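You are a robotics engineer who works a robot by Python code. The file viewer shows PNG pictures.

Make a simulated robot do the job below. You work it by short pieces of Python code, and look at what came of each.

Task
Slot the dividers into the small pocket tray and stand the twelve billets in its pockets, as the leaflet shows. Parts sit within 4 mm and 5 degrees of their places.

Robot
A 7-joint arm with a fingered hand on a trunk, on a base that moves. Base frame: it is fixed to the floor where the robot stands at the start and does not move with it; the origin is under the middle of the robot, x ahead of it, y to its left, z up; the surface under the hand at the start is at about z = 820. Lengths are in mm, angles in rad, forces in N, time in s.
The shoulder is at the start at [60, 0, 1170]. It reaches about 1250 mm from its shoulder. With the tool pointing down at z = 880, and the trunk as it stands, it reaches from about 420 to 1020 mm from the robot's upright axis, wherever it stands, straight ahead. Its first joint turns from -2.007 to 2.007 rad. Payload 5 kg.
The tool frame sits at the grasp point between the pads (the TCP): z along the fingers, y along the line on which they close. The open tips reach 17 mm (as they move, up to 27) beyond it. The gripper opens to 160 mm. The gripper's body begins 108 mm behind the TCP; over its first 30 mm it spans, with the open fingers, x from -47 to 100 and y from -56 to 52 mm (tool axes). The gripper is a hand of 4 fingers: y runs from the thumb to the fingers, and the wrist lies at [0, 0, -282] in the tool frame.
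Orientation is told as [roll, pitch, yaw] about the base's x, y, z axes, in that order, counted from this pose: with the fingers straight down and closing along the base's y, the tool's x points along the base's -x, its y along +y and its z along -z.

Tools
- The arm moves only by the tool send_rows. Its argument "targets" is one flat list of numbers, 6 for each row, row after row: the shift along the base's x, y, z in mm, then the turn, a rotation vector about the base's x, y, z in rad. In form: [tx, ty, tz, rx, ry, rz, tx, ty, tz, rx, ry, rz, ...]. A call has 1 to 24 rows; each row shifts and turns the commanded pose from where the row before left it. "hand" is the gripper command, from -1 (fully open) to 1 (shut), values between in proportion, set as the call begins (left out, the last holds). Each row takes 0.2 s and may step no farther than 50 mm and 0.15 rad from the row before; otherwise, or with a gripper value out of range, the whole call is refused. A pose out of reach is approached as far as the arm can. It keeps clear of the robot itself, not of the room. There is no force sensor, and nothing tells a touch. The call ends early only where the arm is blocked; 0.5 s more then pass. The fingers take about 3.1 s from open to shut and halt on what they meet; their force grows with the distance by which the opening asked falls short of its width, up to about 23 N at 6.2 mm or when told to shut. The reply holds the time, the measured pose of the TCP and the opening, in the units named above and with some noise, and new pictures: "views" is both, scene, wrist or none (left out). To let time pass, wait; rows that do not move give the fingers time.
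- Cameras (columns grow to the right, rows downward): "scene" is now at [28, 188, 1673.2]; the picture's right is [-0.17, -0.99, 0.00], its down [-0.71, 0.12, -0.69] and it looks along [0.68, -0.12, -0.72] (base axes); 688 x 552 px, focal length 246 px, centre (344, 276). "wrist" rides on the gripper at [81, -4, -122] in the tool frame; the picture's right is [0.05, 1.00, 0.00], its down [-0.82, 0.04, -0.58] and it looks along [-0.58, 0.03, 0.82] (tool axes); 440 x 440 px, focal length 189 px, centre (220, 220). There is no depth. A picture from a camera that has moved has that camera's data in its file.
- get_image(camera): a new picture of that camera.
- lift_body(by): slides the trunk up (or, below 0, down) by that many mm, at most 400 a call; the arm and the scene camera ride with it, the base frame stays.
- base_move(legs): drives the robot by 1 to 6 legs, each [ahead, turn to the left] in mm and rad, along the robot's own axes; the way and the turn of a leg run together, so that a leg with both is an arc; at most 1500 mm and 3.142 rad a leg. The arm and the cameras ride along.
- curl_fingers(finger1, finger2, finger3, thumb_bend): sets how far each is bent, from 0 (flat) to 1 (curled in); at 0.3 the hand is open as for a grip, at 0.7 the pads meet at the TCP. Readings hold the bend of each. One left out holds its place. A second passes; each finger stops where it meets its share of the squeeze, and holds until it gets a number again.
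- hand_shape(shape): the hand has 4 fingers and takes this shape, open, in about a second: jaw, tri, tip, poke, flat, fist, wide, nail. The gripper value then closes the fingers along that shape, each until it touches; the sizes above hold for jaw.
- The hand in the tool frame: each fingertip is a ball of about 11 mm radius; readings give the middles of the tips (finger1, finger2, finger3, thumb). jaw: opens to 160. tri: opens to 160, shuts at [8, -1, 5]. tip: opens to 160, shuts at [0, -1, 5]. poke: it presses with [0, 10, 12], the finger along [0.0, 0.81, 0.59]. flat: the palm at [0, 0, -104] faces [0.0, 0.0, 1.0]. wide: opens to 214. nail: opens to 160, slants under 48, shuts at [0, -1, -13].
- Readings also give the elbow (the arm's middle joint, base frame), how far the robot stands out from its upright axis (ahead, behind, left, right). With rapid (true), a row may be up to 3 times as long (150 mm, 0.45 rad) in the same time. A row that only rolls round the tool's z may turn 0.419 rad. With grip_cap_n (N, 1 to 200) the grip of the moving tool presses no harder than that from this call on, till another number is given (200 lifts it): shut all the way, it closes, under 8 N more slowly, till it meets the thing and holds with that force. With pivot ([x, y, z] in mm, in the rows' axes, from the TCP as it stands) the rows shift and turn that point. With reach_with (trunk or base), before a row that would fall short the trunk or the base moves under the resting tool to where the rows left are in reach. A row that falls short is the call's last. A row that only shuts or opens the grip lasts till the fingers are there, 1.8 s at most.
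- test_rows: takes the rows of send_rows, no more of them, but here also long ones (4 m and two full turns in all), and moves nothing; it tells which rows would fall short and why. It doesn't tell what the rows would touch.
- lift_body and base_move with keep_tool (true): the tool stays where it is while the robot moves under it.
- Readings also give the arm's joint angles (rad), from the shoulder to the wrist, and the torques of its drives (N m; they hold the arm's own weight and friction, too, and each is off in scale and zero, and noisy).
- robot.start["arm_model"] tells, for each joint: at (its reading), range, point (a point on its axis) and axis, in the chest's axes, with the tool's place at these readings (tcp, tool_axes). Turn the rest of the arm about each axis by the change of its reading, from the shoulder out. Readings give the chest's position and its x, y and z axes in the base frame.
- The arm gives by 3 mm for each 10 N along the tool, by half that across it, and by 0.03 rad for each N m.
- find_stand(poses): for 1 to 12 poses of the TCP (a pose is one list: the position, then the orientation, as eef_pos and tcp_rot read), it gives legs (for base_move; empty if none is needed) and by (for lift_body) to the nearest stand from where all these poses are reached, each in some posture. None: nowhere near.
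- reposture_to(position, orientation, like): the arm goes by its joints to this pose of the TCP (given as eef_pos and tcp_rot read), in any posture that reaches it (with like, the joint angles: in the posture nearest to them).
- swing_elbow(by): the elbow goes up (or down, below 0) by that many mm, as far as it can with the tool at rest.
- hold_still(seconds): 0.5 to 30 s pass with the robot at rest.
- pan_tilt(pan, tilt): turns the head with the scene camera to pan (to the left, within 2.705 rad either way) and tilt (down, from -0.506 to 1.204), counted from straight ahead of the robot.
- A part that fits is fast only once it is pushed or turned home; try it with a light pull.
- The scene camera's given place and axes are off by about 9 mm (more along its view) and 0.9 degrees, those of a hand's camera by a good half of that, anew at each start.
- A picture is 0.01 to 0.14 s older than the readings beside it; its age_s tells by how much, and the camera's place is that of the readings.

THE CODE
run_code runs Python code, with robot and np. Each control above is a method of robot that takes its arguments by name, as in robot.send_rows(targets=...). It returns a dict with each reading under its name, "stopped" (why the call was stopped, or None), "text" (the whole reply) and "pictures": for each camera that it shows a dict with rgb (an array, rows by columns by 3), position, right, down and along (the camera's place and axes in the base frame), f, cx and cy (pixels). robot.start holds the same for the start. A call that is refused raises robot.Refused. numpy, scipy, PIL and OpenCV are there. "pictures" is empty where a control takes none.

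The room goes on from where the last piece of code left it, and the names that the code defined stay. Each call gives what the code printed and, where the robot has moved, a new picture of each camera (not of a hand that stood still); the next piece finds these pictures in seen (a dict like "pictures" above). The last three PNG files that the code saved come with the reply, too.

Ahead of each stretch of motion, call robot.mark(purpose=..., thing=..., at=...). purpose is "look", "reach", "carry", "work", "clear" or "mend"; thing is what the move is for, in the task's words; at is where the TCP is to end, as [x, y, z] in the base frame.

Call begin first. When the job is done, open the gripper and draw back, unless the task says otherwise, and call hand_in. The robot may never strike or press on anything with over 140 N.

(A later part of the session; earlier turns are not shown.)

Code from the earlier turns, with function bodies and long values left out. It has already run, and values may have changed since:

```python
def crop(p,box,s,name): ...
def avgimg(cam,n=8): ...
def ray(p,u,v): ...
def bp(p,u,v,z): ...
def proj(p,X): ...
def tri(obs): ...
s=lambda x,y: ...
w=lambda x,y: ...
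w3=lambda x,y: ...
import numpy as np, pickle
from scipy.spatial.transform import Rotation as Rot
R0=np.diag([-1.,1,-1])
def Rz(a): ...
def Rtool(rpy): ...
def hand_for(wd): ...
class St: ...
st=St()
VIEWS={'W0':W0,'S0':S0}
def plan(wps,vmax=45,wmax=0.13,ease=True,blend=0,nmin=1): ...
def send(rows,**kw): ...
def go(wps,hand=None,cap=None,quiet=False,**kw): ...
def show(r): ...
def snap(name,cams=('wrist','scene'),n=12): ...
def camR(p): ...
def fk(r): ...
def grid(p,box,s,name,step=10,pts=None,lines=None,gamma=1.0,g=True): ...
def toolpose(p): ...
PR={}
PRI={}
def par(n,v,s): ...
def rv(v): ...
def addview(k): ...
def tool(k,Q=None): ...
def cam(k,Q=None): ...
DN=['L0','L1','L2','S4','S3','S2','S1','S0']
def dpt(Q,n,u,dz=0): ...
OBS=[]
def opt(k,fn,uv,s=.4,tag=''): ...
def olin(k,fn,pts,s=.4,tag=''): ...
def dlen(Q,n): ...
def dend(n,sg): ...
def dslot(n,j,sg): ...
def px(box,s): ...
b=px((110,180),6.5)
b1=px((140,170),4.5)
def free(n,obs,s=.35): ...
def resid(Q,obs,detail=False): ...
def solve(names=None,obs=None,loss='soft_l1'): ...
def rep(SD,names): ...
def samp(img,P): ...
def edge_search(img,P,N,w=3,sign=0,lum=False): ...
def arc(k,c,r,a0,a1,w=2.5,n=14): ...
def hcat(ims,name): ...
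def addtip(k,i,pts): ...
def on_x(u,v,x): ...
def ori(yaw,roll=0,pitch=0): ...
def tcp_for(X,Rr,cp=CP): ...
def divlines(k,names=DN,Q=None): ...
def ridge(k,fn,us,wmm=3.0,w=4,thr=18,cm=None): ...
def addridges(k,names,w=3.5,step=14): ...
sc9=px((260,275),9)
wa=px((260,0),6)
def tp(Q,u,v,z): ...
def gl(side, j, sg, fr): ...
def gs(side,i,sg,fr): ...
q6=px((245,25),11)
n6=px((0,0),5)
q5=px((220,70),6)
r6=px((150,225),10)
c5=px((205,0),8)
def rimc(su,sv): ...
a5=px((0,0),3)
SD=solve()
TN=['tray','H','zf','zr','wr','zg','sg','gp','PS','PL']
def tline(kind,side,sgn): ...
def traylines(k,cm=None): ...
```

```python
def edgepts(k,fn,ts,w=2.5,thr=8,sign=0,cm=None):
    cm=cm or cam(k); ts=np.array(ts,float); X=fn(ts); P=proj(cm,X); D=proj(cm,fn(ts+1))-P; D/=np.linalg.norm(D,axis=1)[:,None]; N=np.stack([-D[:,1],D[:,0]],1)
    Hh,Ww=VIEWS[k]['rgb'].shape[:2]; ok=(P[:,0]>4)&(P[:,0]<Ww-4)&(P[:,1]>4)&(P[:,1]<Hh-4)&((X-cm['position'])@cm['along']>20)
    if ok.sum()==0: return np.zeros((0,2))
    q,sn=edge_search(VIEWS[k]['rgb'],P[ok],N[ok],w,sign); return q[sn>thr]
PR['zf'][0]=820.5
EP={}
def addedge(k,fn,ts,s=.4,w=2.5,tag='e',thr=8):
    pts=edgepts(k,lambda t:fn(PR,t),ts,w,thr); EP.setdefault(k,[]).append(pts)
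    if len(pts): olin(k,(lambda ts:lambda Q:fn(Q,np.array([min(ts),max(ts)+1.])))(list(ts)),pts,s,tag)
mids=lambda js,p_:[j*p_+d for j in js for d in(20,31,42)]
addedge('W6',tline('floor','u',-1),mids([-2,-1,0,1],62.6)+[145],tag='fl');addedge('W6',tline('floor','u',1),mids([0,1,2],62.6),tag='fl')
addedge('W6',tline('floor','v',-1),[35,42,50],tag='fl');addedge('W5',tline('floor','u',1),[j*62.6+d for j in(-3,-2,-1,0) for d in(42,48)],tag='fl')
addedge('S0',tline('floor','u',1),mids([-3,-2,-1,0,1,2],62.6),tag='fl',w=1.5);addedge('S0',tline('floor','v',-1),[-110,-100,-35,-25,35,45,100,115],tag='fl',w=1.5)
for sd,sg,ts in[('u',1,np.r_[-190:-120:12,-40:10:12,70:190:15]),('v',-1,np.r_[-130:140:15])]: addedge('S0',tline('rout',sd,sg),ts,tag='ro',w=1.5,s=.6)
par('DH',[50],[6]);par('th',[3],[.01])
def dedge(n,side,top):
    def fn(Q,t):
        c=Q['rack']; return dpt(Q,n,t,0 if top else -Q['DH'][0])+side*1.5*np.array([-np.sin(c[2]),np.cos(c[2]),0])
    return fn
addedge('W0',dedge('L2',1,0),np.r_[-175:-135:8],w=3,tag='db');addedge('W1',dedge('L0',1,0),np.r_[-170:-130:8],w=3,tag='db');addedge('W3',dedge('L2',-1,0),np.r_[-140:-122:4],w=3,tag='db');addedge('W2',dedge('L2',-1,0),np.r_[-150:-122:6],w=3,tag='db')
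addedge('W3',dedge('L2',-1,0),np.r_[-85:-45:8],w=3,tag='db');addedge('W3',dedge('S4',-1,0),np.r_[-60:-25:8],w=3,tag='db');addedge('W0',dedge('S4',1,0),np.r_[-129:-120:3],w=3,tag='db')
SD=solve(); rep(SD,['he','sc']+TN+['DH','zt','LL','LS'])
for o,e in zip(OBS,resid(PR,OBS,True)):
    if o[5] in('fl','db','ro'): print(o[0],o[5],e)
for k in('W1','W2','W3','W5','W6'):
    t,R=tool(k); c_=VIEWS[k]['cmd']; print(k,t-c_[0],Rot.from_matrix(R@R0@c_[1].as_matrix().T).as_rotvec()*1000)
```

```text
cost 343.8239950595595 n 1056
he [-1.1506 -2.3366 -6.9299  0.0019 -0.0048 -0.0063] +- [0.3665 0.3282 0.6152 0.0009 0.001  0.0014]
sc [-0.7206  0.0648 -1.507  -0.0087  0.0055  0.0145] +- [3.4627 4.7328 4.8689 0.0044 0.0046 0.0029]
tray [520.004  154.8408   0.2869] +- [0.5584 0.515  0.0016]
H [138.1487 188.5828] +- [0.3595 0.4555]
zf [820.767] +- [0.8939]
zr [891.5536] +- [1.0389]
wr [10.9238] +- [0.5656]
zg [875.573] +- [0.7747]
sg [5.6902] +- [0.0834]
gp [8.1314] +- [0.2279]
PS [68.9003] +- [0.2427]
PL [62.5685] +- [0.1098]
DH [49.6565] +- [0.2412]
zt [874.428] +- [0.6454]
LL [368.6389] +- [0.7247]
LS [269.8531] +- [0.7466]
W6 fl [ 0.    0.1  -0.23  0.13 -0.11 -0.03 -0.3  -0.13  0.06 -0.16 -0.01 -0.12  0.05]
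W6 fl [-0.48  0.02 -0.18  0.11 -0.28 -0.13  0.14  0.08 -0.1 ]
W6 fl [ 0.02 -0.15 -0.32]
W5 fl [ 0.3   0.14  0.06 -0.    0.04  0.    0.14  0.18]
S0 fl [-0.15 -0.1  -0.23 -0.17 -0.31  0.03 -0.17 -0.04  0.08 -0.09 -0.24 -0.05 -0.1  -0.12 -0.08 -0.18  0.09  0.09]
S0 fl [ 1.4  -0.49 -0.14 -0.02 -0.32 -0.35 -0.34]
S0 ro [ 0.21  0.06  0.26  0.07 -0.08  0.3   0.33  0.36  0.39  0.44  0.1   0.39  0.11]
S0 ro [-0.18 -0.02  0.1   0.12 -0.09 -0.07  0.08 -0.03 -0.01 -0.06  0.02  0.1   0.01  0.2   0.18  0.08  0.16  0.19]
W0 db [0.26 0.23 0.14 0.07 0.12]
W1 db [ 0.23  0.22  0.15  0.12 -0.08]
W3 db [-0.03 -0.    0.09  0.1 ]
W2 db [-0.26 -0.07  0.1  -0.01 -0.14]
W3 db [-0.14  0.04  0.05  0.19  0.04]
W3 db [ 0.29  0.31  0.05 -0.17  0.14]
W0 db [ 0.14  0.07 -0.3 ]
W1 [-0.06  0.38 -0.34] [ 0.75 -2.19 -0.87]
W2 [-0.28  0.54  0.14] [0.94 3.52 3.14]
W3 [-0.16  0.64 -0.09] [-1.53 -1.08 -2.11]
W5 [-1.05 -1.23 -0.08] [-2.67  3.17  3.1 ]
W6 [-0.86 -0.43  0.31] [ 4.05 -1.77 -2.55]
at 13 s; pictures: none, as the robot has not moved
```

```python
def hpt(Q,k,u,v=0,dz=0,nm='hd'):
    """held divider point -> world. u along (tool -x), v (tool +y), dz up from top edge"""
    t,R=tool(k,Q); h=Q[nm]; u,v,dz=np.broadcast_arrays(np.atleast_1d(np.array(u,float)),v,dz)
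    Lc=np.stack([u,v,dz],-1)@(R0@rv(h[3:])).T+h[:3]; return Lc@R.T+t
def held_prior(n,kgrasp,sx=.8,sz=.8):
    t,R=tool(kgrasp); X=dpt(PR,n,0)[0]; c=(X-t)@R; M=Rot.from_matrix((R@R0).T@Rz(PR['rack'][2])).as_rotvec()
    par('hd',np.r_[c,M],[sx,2,sz,.15,.01,.01]); print('prior',np.array2string(PR['hd'],precision=3))
held_prior('L0','W4')
HO=[]
def hopt(k,u,uv,s=.5,v=0,dz=0): HO.append((k,lambda Q:hpt(Q,k,u,v,dz)[0],'p',np.array(uv,float),s,'hp'))
def hlin(k,v,dz,pts,s=.35,tag='hl'): 
    if len(pts): HO.append((k,lambda Q:hpt(Q,k,[-60,60],v,dz),'l',np.array(pts,float),s,tag))
PLv=PR['PL'][0];mo=PR['mouth'][0]/2
hopt('W6',-2*PLv+mo,c5(1052-800,41));hopt('W6',-PLv-mo,c5(980-800,1063));hopt('W6',-PLv+mo,c5(970-800,1175));hopt('W6',PLv-mo,r6(677,410),.7);hopt('W6',PLv+mo,r6(672,466),.7);hopt('W6',2*PLv+mo,r6(645,788),.8)
hlin('W6',-1.5,-50,[c5(993-800-55,200),c5(922-800,600),c5(905-800,1000),r6(628,100),r6(610,500)],1)
SD=solve(['hd'],HO); rep(SD,['hd']); HO.pop()
rp_=ridge('W6',lambda u:hpt(PR,'W6',u),np.r_[-118:-70:6,-55:-35:6,70:118:10,132:165:10],w=2,thr=8); hlin('W6',0,0,rp_)
ep=edgepts('W6',lambda t:hpt(PR,'W6',t,-1.5,-50),np.r_[-125:-20:8,70:120:10],w=2.5,thr=4); hlin('W6',-1.5,-50,ep)
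SD=solve(['hd'],HO); rep(SD,['hd'])
for o,e in zip(HO,resid(PR,HO,True)): print(o[5],e)
def heldlines(k,L,cm=None):
    cm=cm or cam(k); us=np.linspace(-L/2,L/2,40); out=[]
    for v,dz in[(0,0),(-1.5,-50),(1.5,-50)]:
        X=hpt(PR,k if k[0]=='W' else 'W'+k[1:],us,v,dz); X=X[(X-cm['position'])@cm['along']>30]; out.append(proj(cm,X))
    return out
grid(VIEWS['W6'],(180,0,270,330),4,None,lines=heldlines('W6',369),pts=np.vstack([rp_,ep])).save('a.png')
cs=cam('S6'); X=hpt(PR,'W6',[-184.5,184.5,184.5,-184.5,-184.5],-1.5,np.array([0,0,-50,-50,0]))
grid(VIEWS['S6'],(260,270,380,335),11,'b.png',lines=[proj(cs,X)],gamma=.7)
t,R=tool('W6'); Mh=R@R0@rv(PR['hd'][3:]); print('divider rpy',Rot.from_matrix(Mh).as_euler('xyz')*1000)
```

```text
prior [-9.617  1.855 -0.931 -0.058  0.001  0.001]
cost 2.062338932035821 n 17
hd [-9.9308  0.4065 -0.8309 -0.0955  0.006   0.0024] +- [0.1391 0.2196 0.3508 0.0084 0.0043 0.0022]
cost 47.72298185737994 n 51
hd [-9.9014  0.2813 -0.8363 -0.0964  0.0043  0.0002] +- [0.1401 0.0649 0.3521 0.0019 0.0043 0.0007]
hp [0.4 0.1]
hp [-0.15 -0.27]
hp [0.03 0.01]
hp [-0.35  0.  ]
hp [-0.27 -0.08]
hp [-0.03  0.63]
hl [ 0.2   0.01  0.18  0.15 -0.03 -0.05  0.07  0.05 -0.02 -0.04 -0.15 -0.07  0.1  -0.07 -0.18 -0.09 -0.25 -0.12 -0.07 -0.23 -0.14]
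hl [-0.09 -0.04  0.16 -0.39 -0.08  0.04 -0.24  0.15 -0.26 -0.13 -0.14 -0.29 -0.   -0.25  0.43  2.09  1.71  1.01]
divider rpy [  -33.52     7.69 -1285.1 ]
at 13 s; pictures: a.png, b.png
```

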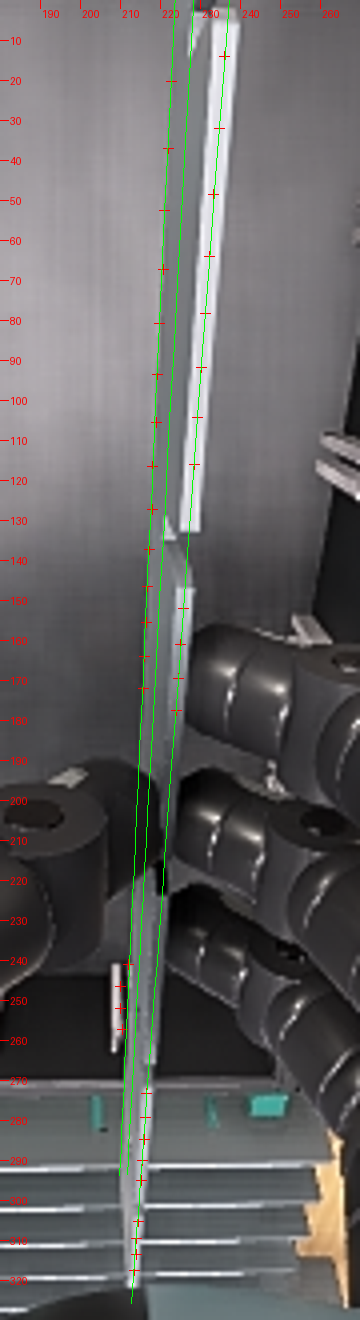

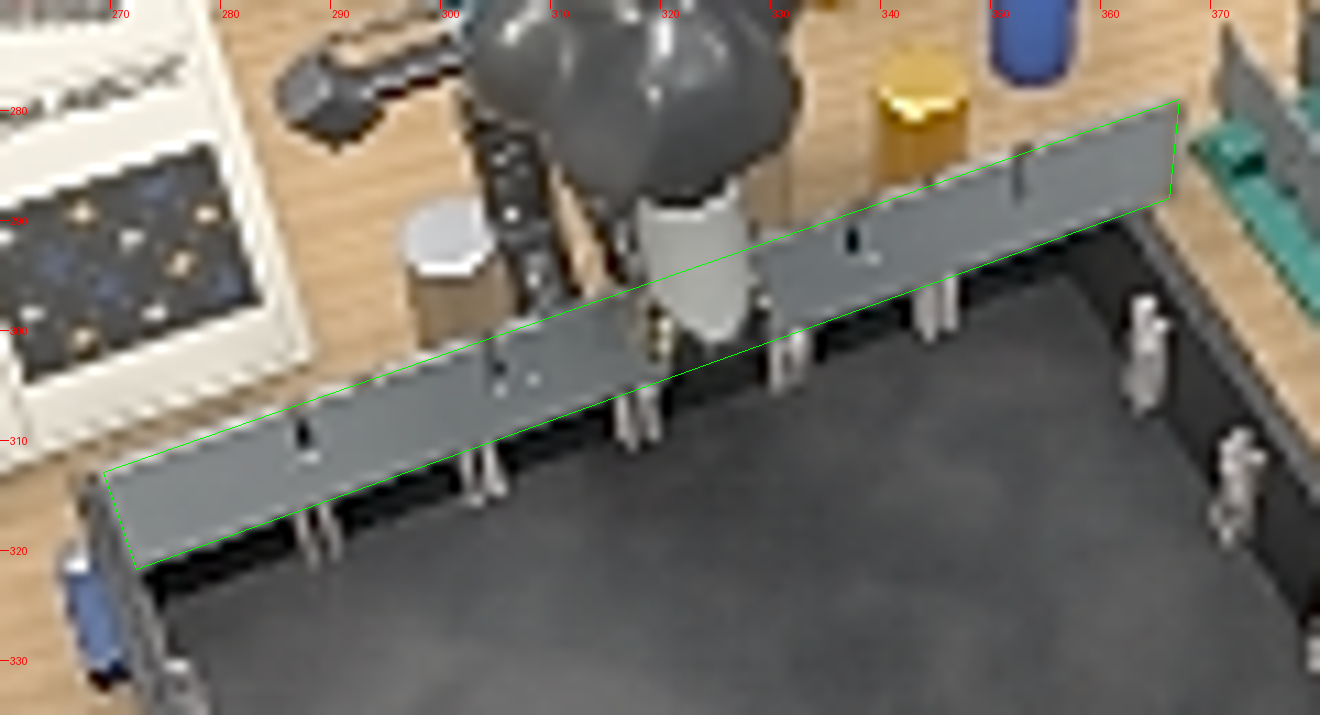

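```python
def tool_for_held(Xtop,yaw_,pitch=0):
    h=PR['hd']; Md=Rot.from_euler('xyz',[0,pitch,yaw_]).as_matrix(); Rt=Md@(R0@rv(h[3:])).T
    return np.array(Xtop)-Rt@h[:3],Rot.from_matrix(Rt@R0)
def held_in_tray(k,L,Q=None):
    Q=Q or PR; c=Q['tray']; M=Rz(c[2]); 
    return (hpt(Q,k,[-L/2,L/2,-L/2,L/2],0,np.array([0,0,-50,-50]))-[c[0],c[1],0])@M
psi=PR['tray'][2]; PS=PR['PS'][0]
Pn,Rn=tool_for_held(tp(PR,PS,0,930),psi-np.pi/2); print(Pn,Rn.as_euler('xyz'))
r=go([(Pn,Rn,25)])
snap('7'); addview('W7'); addview('S7')
grid(VIEWS['W7'],(0,0,380,330),3.5,'a.png',lines=traylines('W7')+heldlines('W7',369),gamma=.7)
print(held_in_tray('W7',369))
```

```text
[583.1  183.77 929.1 ] [ 0.1  -0.   -1.28]
t 14.2 pos [583.4, 182.4, 930.0] rot [0.097, -0.006, -1.284] cmd [583.1  183.77 929.1 ] [ 0.0964 -0.0043 -1.2843] grip 0.0
[[  68.52  184.05  930.22]
 [  68.23 -184.95  930.49]
 [  68.55  184.02  880.22]
 [  68.26 -184.98  880.49]]
at 14 s; pictures: scene, wrist, a.png
```

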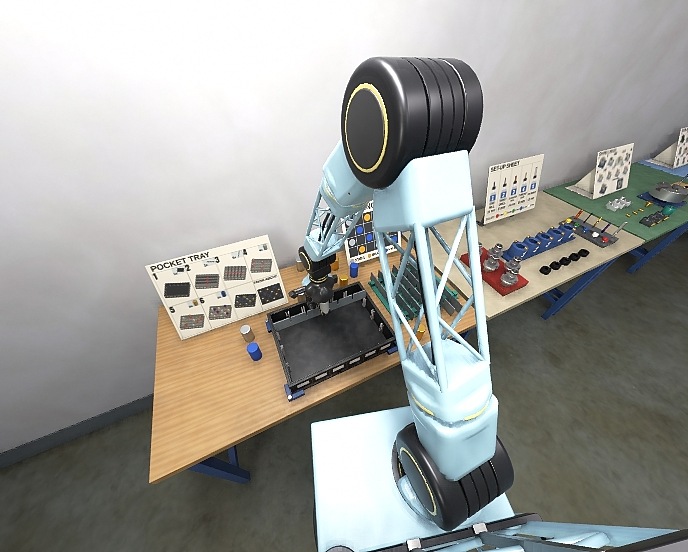

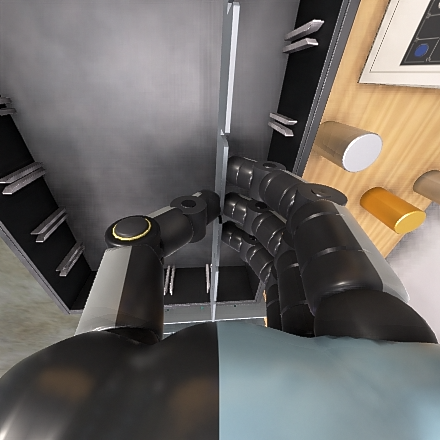

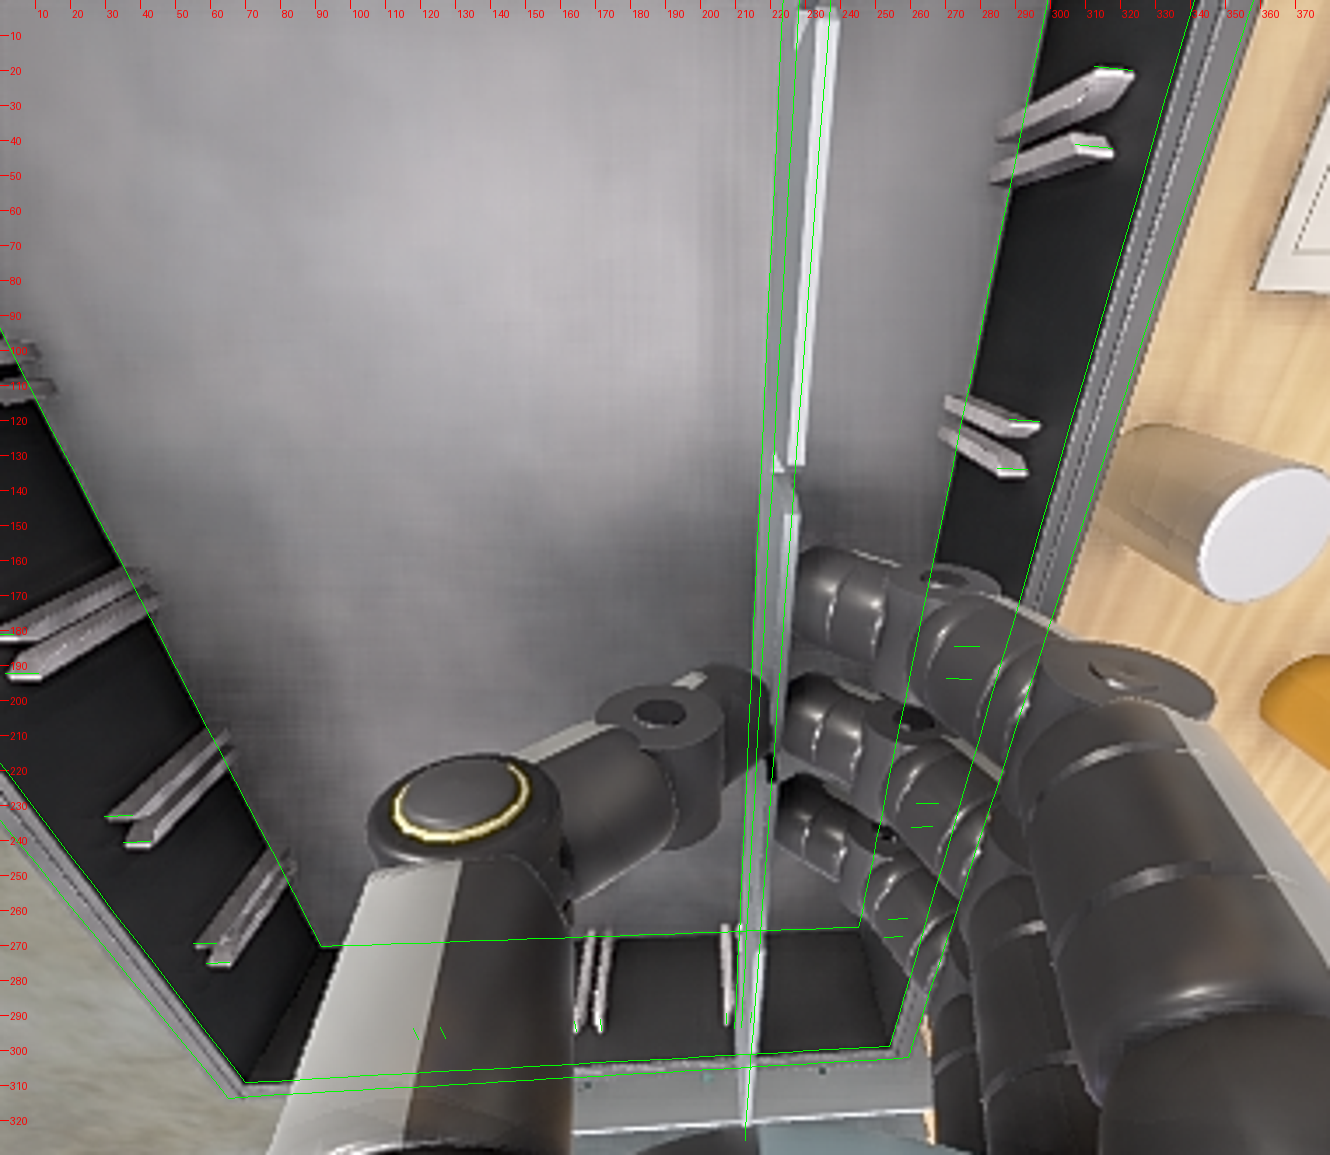

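```python
ud=Rz(psi)[:,0]; vd=Rz(psi)[:,1]
P1=Pn+.4*ud+.7*vd
robot.mark(purpose='carry',thing='long divider',at=list(map(float,P1+[0,0,-60])))
r=go([(P1+[0,0,-18],Rn,7),(P1+[0,0,-60],Rn,12)],ease=False)
snap('8'); addview('W8'); addview('S8'); print(r['fingertips'],r['joint torques'])
grid(VIEWS['W8'],(0,0,380,330),3.5,'a.png',lines=traylines('W8')+heldlines('W8',369),gamma=.7)
X=tp(PR,PS-1.5,np.array([-184.5,184.5,184.5,-184.5,-184.5]),np.array([870.8,870.8,820.8,820.8,870.8]))
hcat([grid(VIEWS[k],(205,0,255,330),4,None) for k in('W7','W8')],'c.png')
grid(VIEWS['S8'],(260,270,380,345),11,'b.png',lines=[proj(cam('S8'),X)],gamma=.7)
print(held_in_tray('W8',369))
```

```text
t 16.0 pos [583.6, 184.8, 871.3] rot [0.097, -0.006, -1.284] cmd [583.29 184.56 869.1 ] [ 0.0964 -0.0043 -1.2843] grip 0.0
[[29.9, 9.6, 5.5], [-0.1, 9.0, 5.7], [-30.0, 9.6, 6.1], [0.6, -11.2, 3.3]] [-0.68, -29.55, 0.46, -5.33, -0.07, 0.0, 0.31]
[[  69.37  185.61  871.84]
 [  69.51 -183.39  872.  ]
 [  69.41  185.59  821.84]
 [  69.56 -183.41  822.  ]]
at 16 s; pictures: scene, wrist, a.png, c.png, b.png
```

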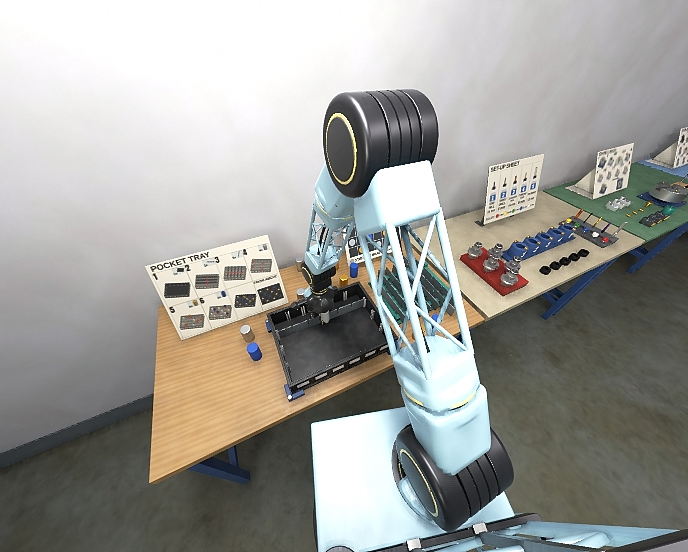

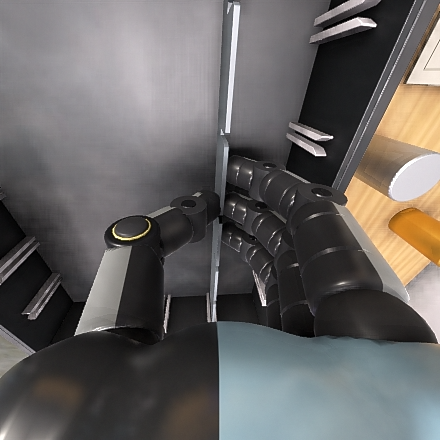

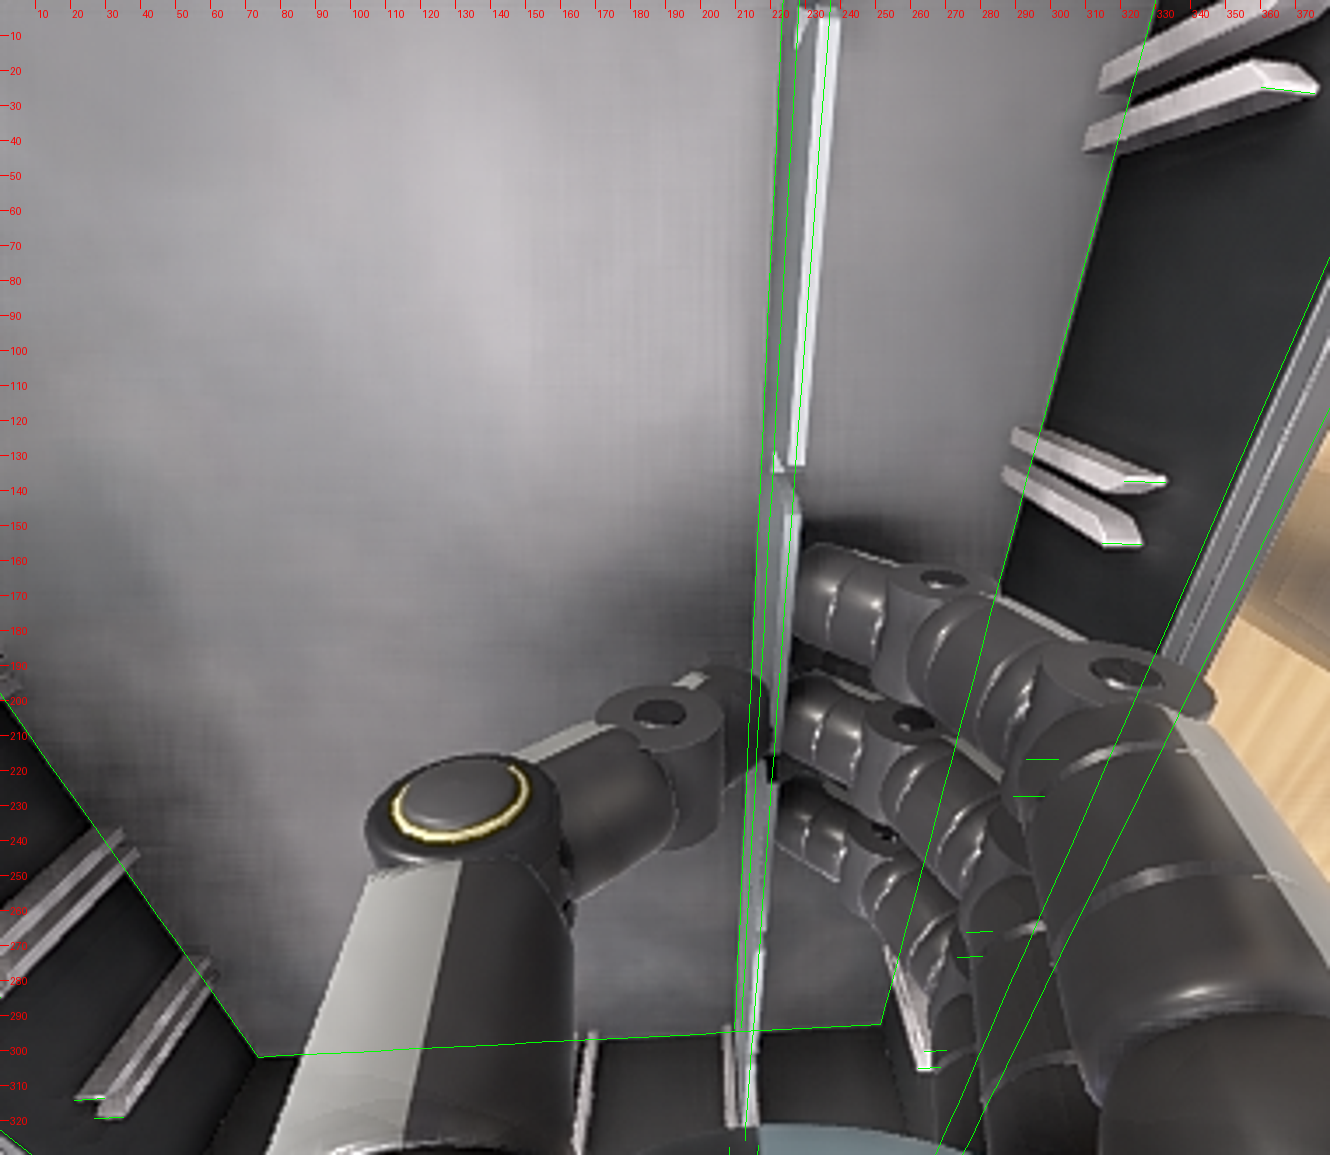

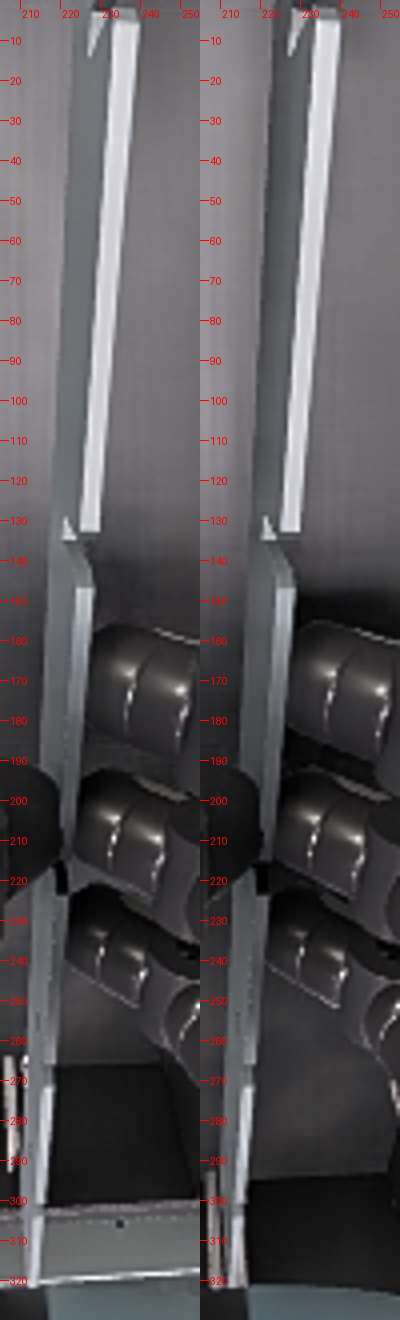

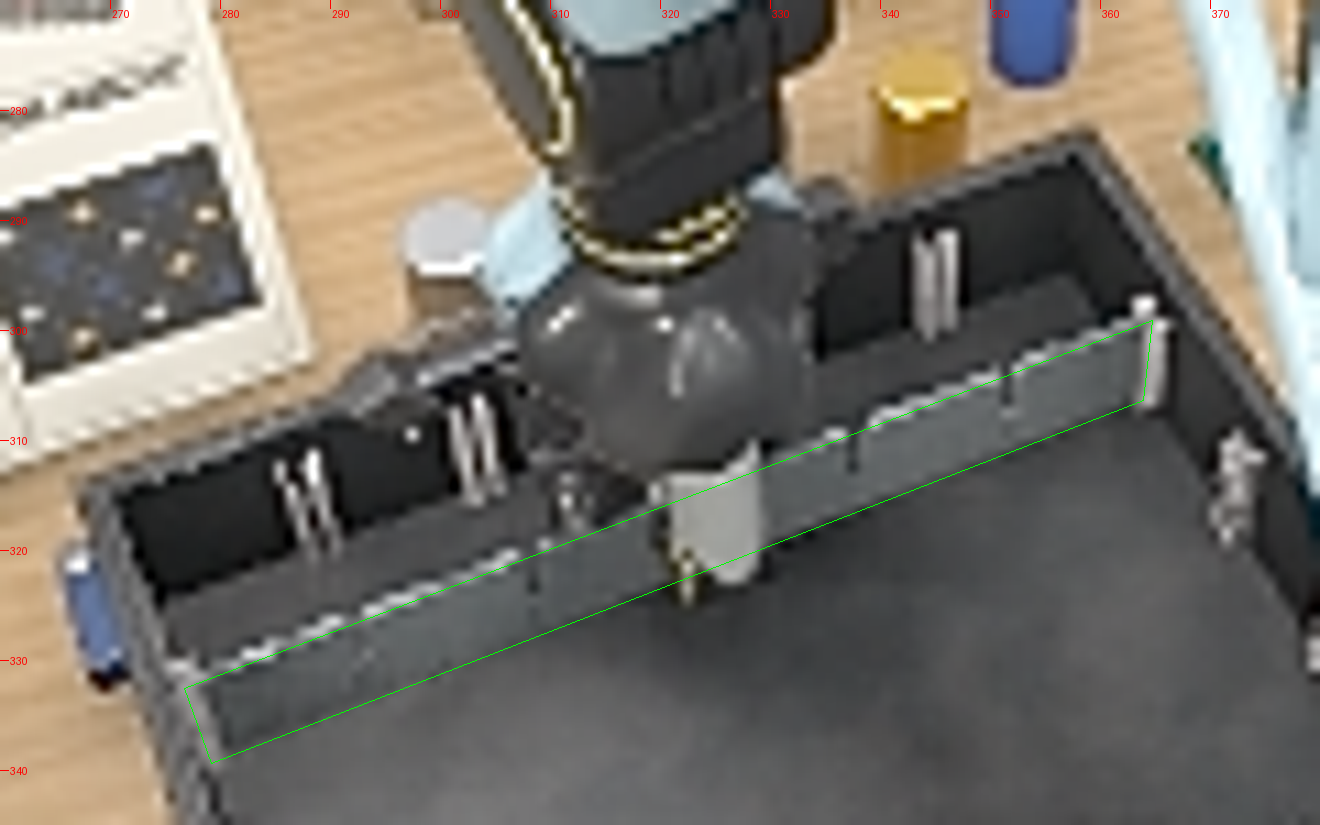

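```python
ROLL=0.096; CPA=np.array([0,.4,5.0])
def grasp_pose(n,du,depth=6.5):
    Rg=ori(PR['rack'][2],ROLL); return tcp_for(dpt(PR,n,du,-depth)[0],Rg,CPA),Rg
robot.mark(purpose='clear',thing='long divider',at=list(map(float,st.p+[0,0,45])))
r=send([np.zeros(6)],hand=hand_for(12)); show(r); print(r['fingertips'])
G,Rg=grasp_pose('L1',-10)
robot.mark(purpose='reach',thing='long divider',at=list(map(float,G)))
p0=st.p.copy(); Rc=st.R
def mixR(A,B,t): return Rot.from_rotvec(t*(B*A.inv()).as_rotvec())*A
r=go([(p0+[0,0,25],Rc,20),(p0+[0,0,65],Rc,35),(np.r_[(.12*p0+.88*G)[:2],945],mixR(Rc,Rg,.95),48),(G+[0,0,60],Rg,35),(G+[0,0,28],Rg,25)],blend=1,wmax=.14)
snap('9'); addview('W9'); addview('S9'); print(r['fingertips'])
REM=DN[1:]
def refine_rack(k,names,w=3):
    n0=len(OBS); pts=addridges(k,names,w=w); obs=OBS[n0:]; del OBS[n0:]
    PRI['v'+k]=(np.zeros(6),np.array([.6,.6,.6,.002,.002,.002]))
    solve(['v'+k],obs)
    for o,e in zip(obs,resid(PR,obs,True)): print(o[5],len(e),np.median(e).round(2),end='; ')
    t,R=tool(k); print('\nact-cmd',t-st.p,Rot.from_matrix(R@R0@st.R.as_matrix().T).as_rotvec()*1000)
    return pts
pts=refine_rack('W9',REM)
t,R=tool('W9'); print('L1 in tool',(dpt(PR,'L1',[-40,-10,20],21.5)-t)@R)
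grid(VIEWS['W9'],(100,0,440,330),3.5,'a.png',pts=pts,lines=divlines('W9',REM))
grid(VIEWS['S9'],(260,275,410,405),8,'b.png',gamma=.7)
```

```text
t 17.2 pos [582.3, 184.4, 869.3] rot [0.097, -0.006, -1.284] cmd [583.29 184.56 869.1 ] [ 0.0964 -0.0043 -1.2843] grip 13.3
[[29.7, 17.3, 5.8], [1.1, 17.4, 6.1], [-30.7, 17.1, 6.3], [0.3, -18.9, 4.0]]
t 21.3 pos [711.3, -336.7, 902.2] rot [0.098, 0.005, 0.284] cmd [ 711.6  -336.31  900.87] [0.096  0.     0.2855] grip 12.3
[[29.7, 17.3, 5.8], [1.1, 17.4, 6.1], [-29.8, 16.9, 6.6], [0.3, -18.9, 4.0]]
cost 22.31410465876573 n 67
rL1 14 0.01; rL2 13 0.09; rS4 8 -0.04; rS3 10 -0.07; rS2 8 0.02; rS1 8 0.02; rS0 6 0.04; 
act-cmd [-0.27 -0.22  0.97] [0.31 5.13 0.18]
L1 in tool [[ 29.65   0.44   6.12]
 [ -0.35   0.43   5.97]
 [-30.35   0.43   5.83]]
at 21 s; pictures: scene, wrist, a.png, b.png
```

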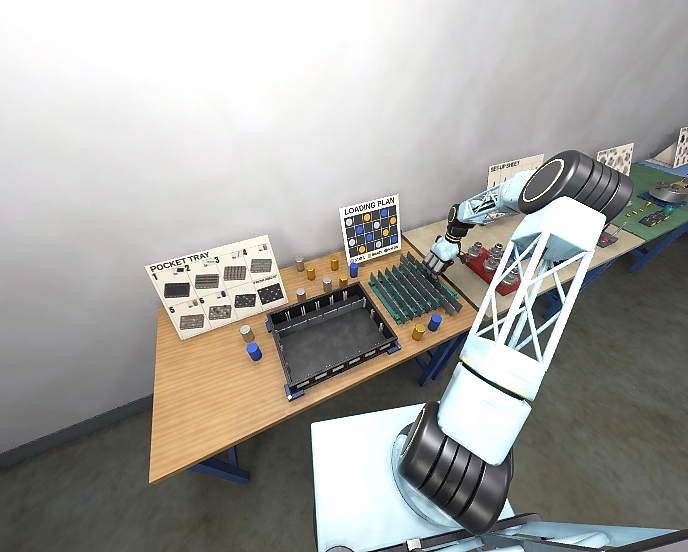

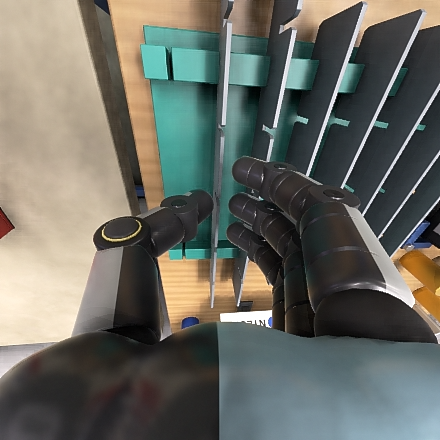

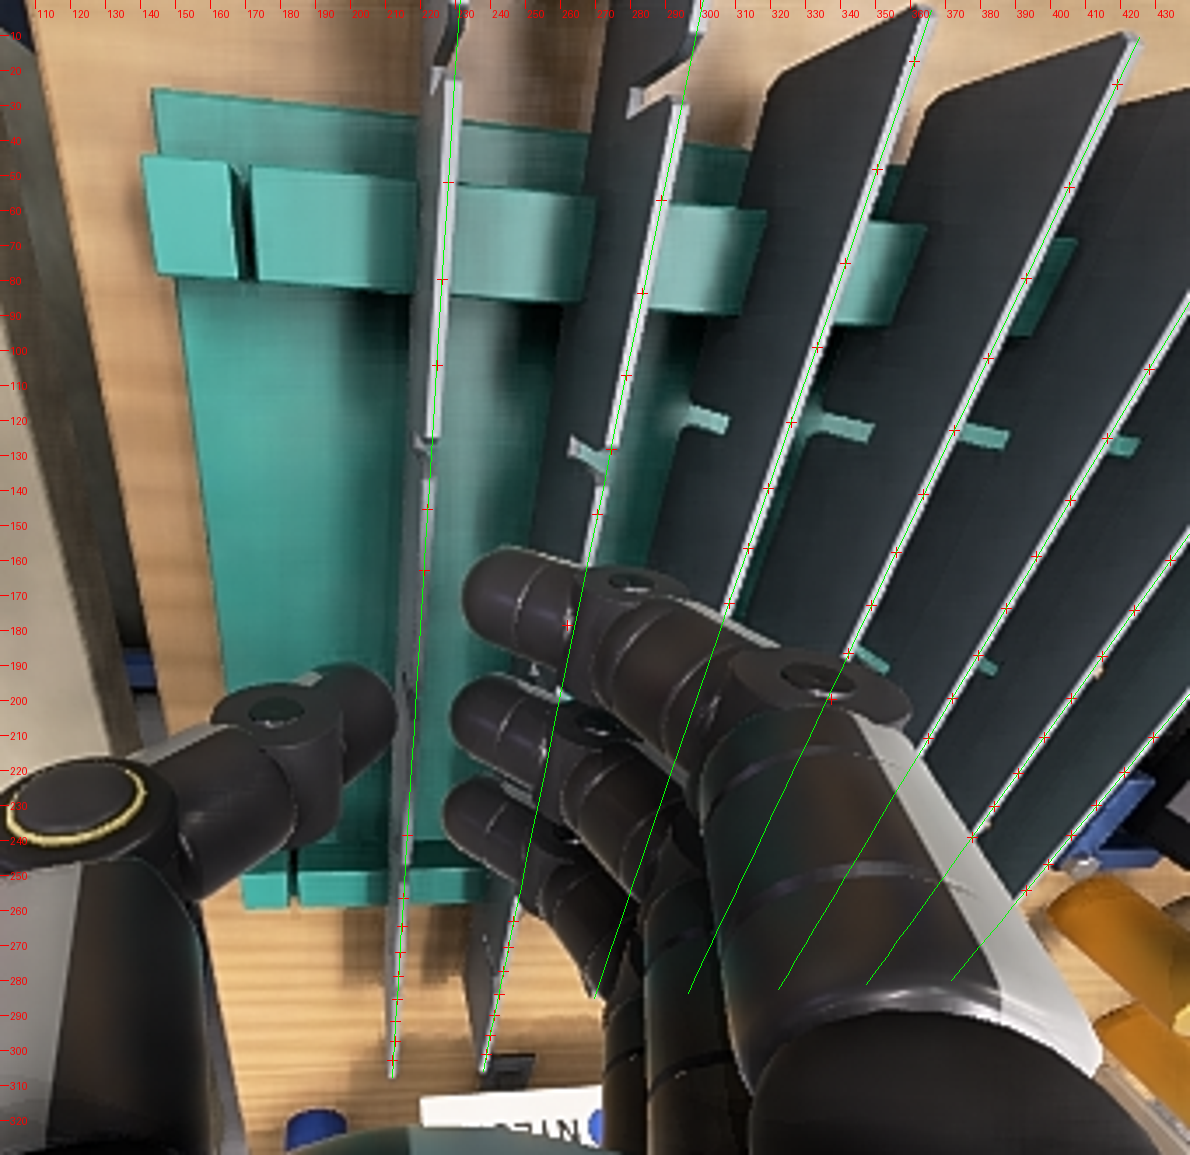

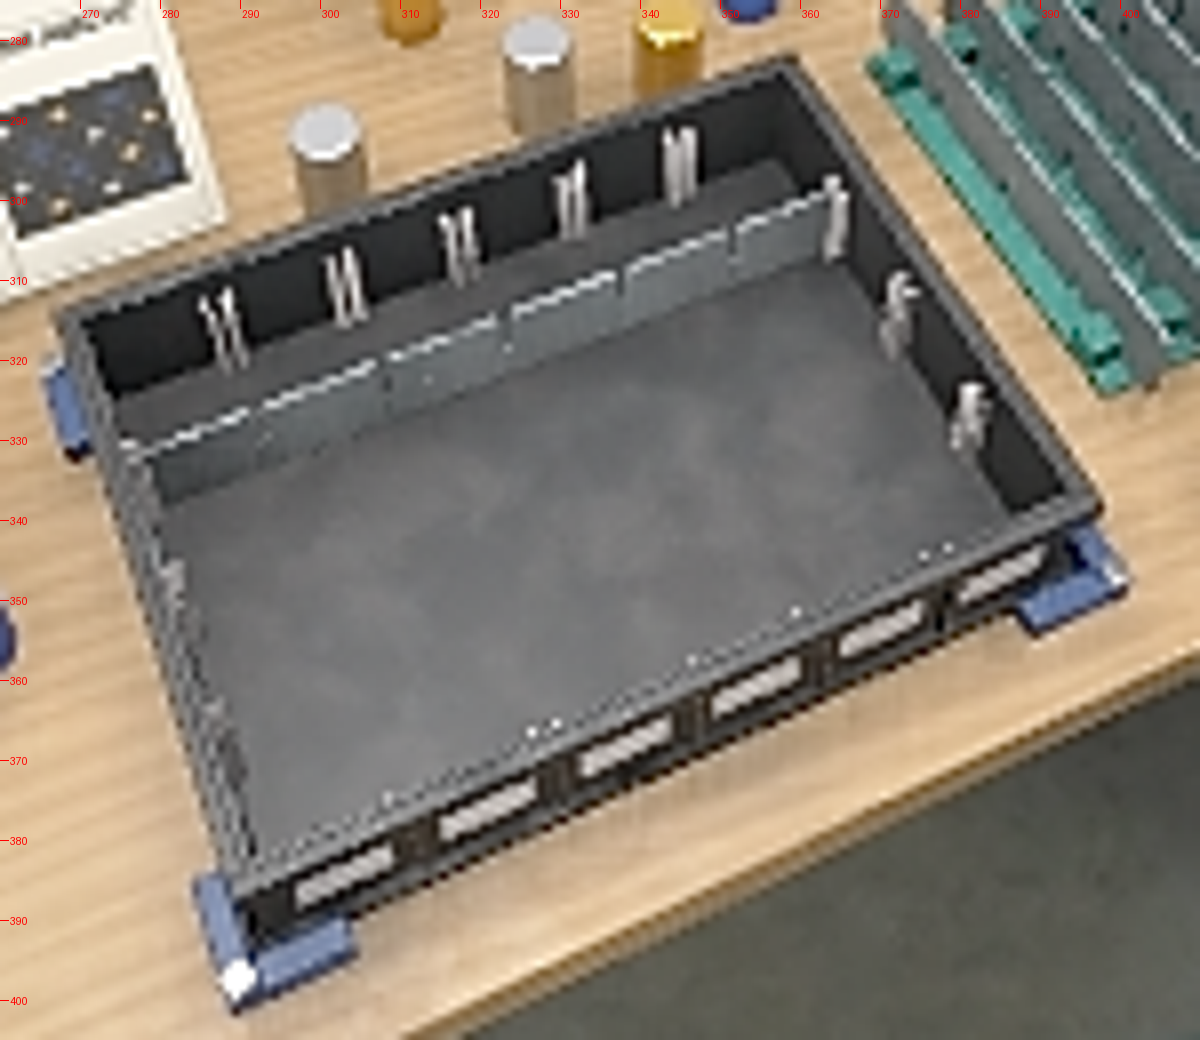

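```python
HD0=PR['hd'].copy()
def pick_div(n,G,Rg,name):
    r=go([(G,Rg,14)],ease=False,quiet=True)
    r=send([np.zeros(6)],hand=1); show(r); print(r['fingertips'])
    snap(name,('wrist',),6); addview('W'+name)
    held_prior(n,'W'+name); PR['hd'][1]=HD0[1]; PR['hd'][3]=HD0[3]; PR['hd'][5]=HD0[5]
def carry_div(G,Rg,Pn,Rn,zc=980):
    mid=lambda t,z:np.r_[((1-t)*G+t*Pn)[:2],z]
    return go([(G+[0,0,25],Rg,15),(G+[0,0,85],Rg,35),(mid(.1,zc),mixR(Rg,Rn,.08),45),(mid(.92,zc),mixR(Rg,Rn,.97),48),(mid(1,zc-22),Rn,30),(Pn,Rn,18)],blend=1,wmax=.13)
pick_div('L1',G,Rg,'10')
Pn,Rn=tool_for_held(tp(PR,0,0,932),psi-np.pi/2)
robot.mark(purpose='carry',thing='long divider',at=list(map(float,Pn+[0,0,-61])))
r=carry_div(G,Rg,Pn,Rn)
snap('11'); addview('W11'); addview('S11')
grid(VIEWS['W11'],(0,0,440,330),3,'a.png',lines=traylines('W11')+heldlines('W11',369),gamma=.7)
hcat([grid(VIEWS[k],(205,0,255,330),4,None) for k in('W7','W10','W11')],'c.png')
print(held_in_tray('W11',369))
```

```text
t 23.6 pos [711.1, -335.9, 871.4] rot [0.098, 0.005, 0.284] cmd [ 711.6  -336.31  872.87] [0.096  0.     0.2855] grip 0.3
[[30.4, 9.5, 5.7], [0.1, 9.5, 6.3], [-30.1, 9.0, 5.8], [-0.4, -11.5, 3.0]]
prior [-10.21    1.138  -2.225  -0.097  -0.005   0.001]
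t 28.0 pos [518.8, 163.8, 930.7] rot [0.093, 0.008, -1.28] cmd [517.05 164.63 929.81] [ 0.0964  0.0051 -1.2838] grip 0.3
[[   0.41  183.66  933.45]
 [   2.2  -185.34  932.23]
 [   0.35  183.82  883.45]
 [   2.14 -185.17  882.23]]
at 28 s; pictures: scene, wrist, a.png, c.png
```

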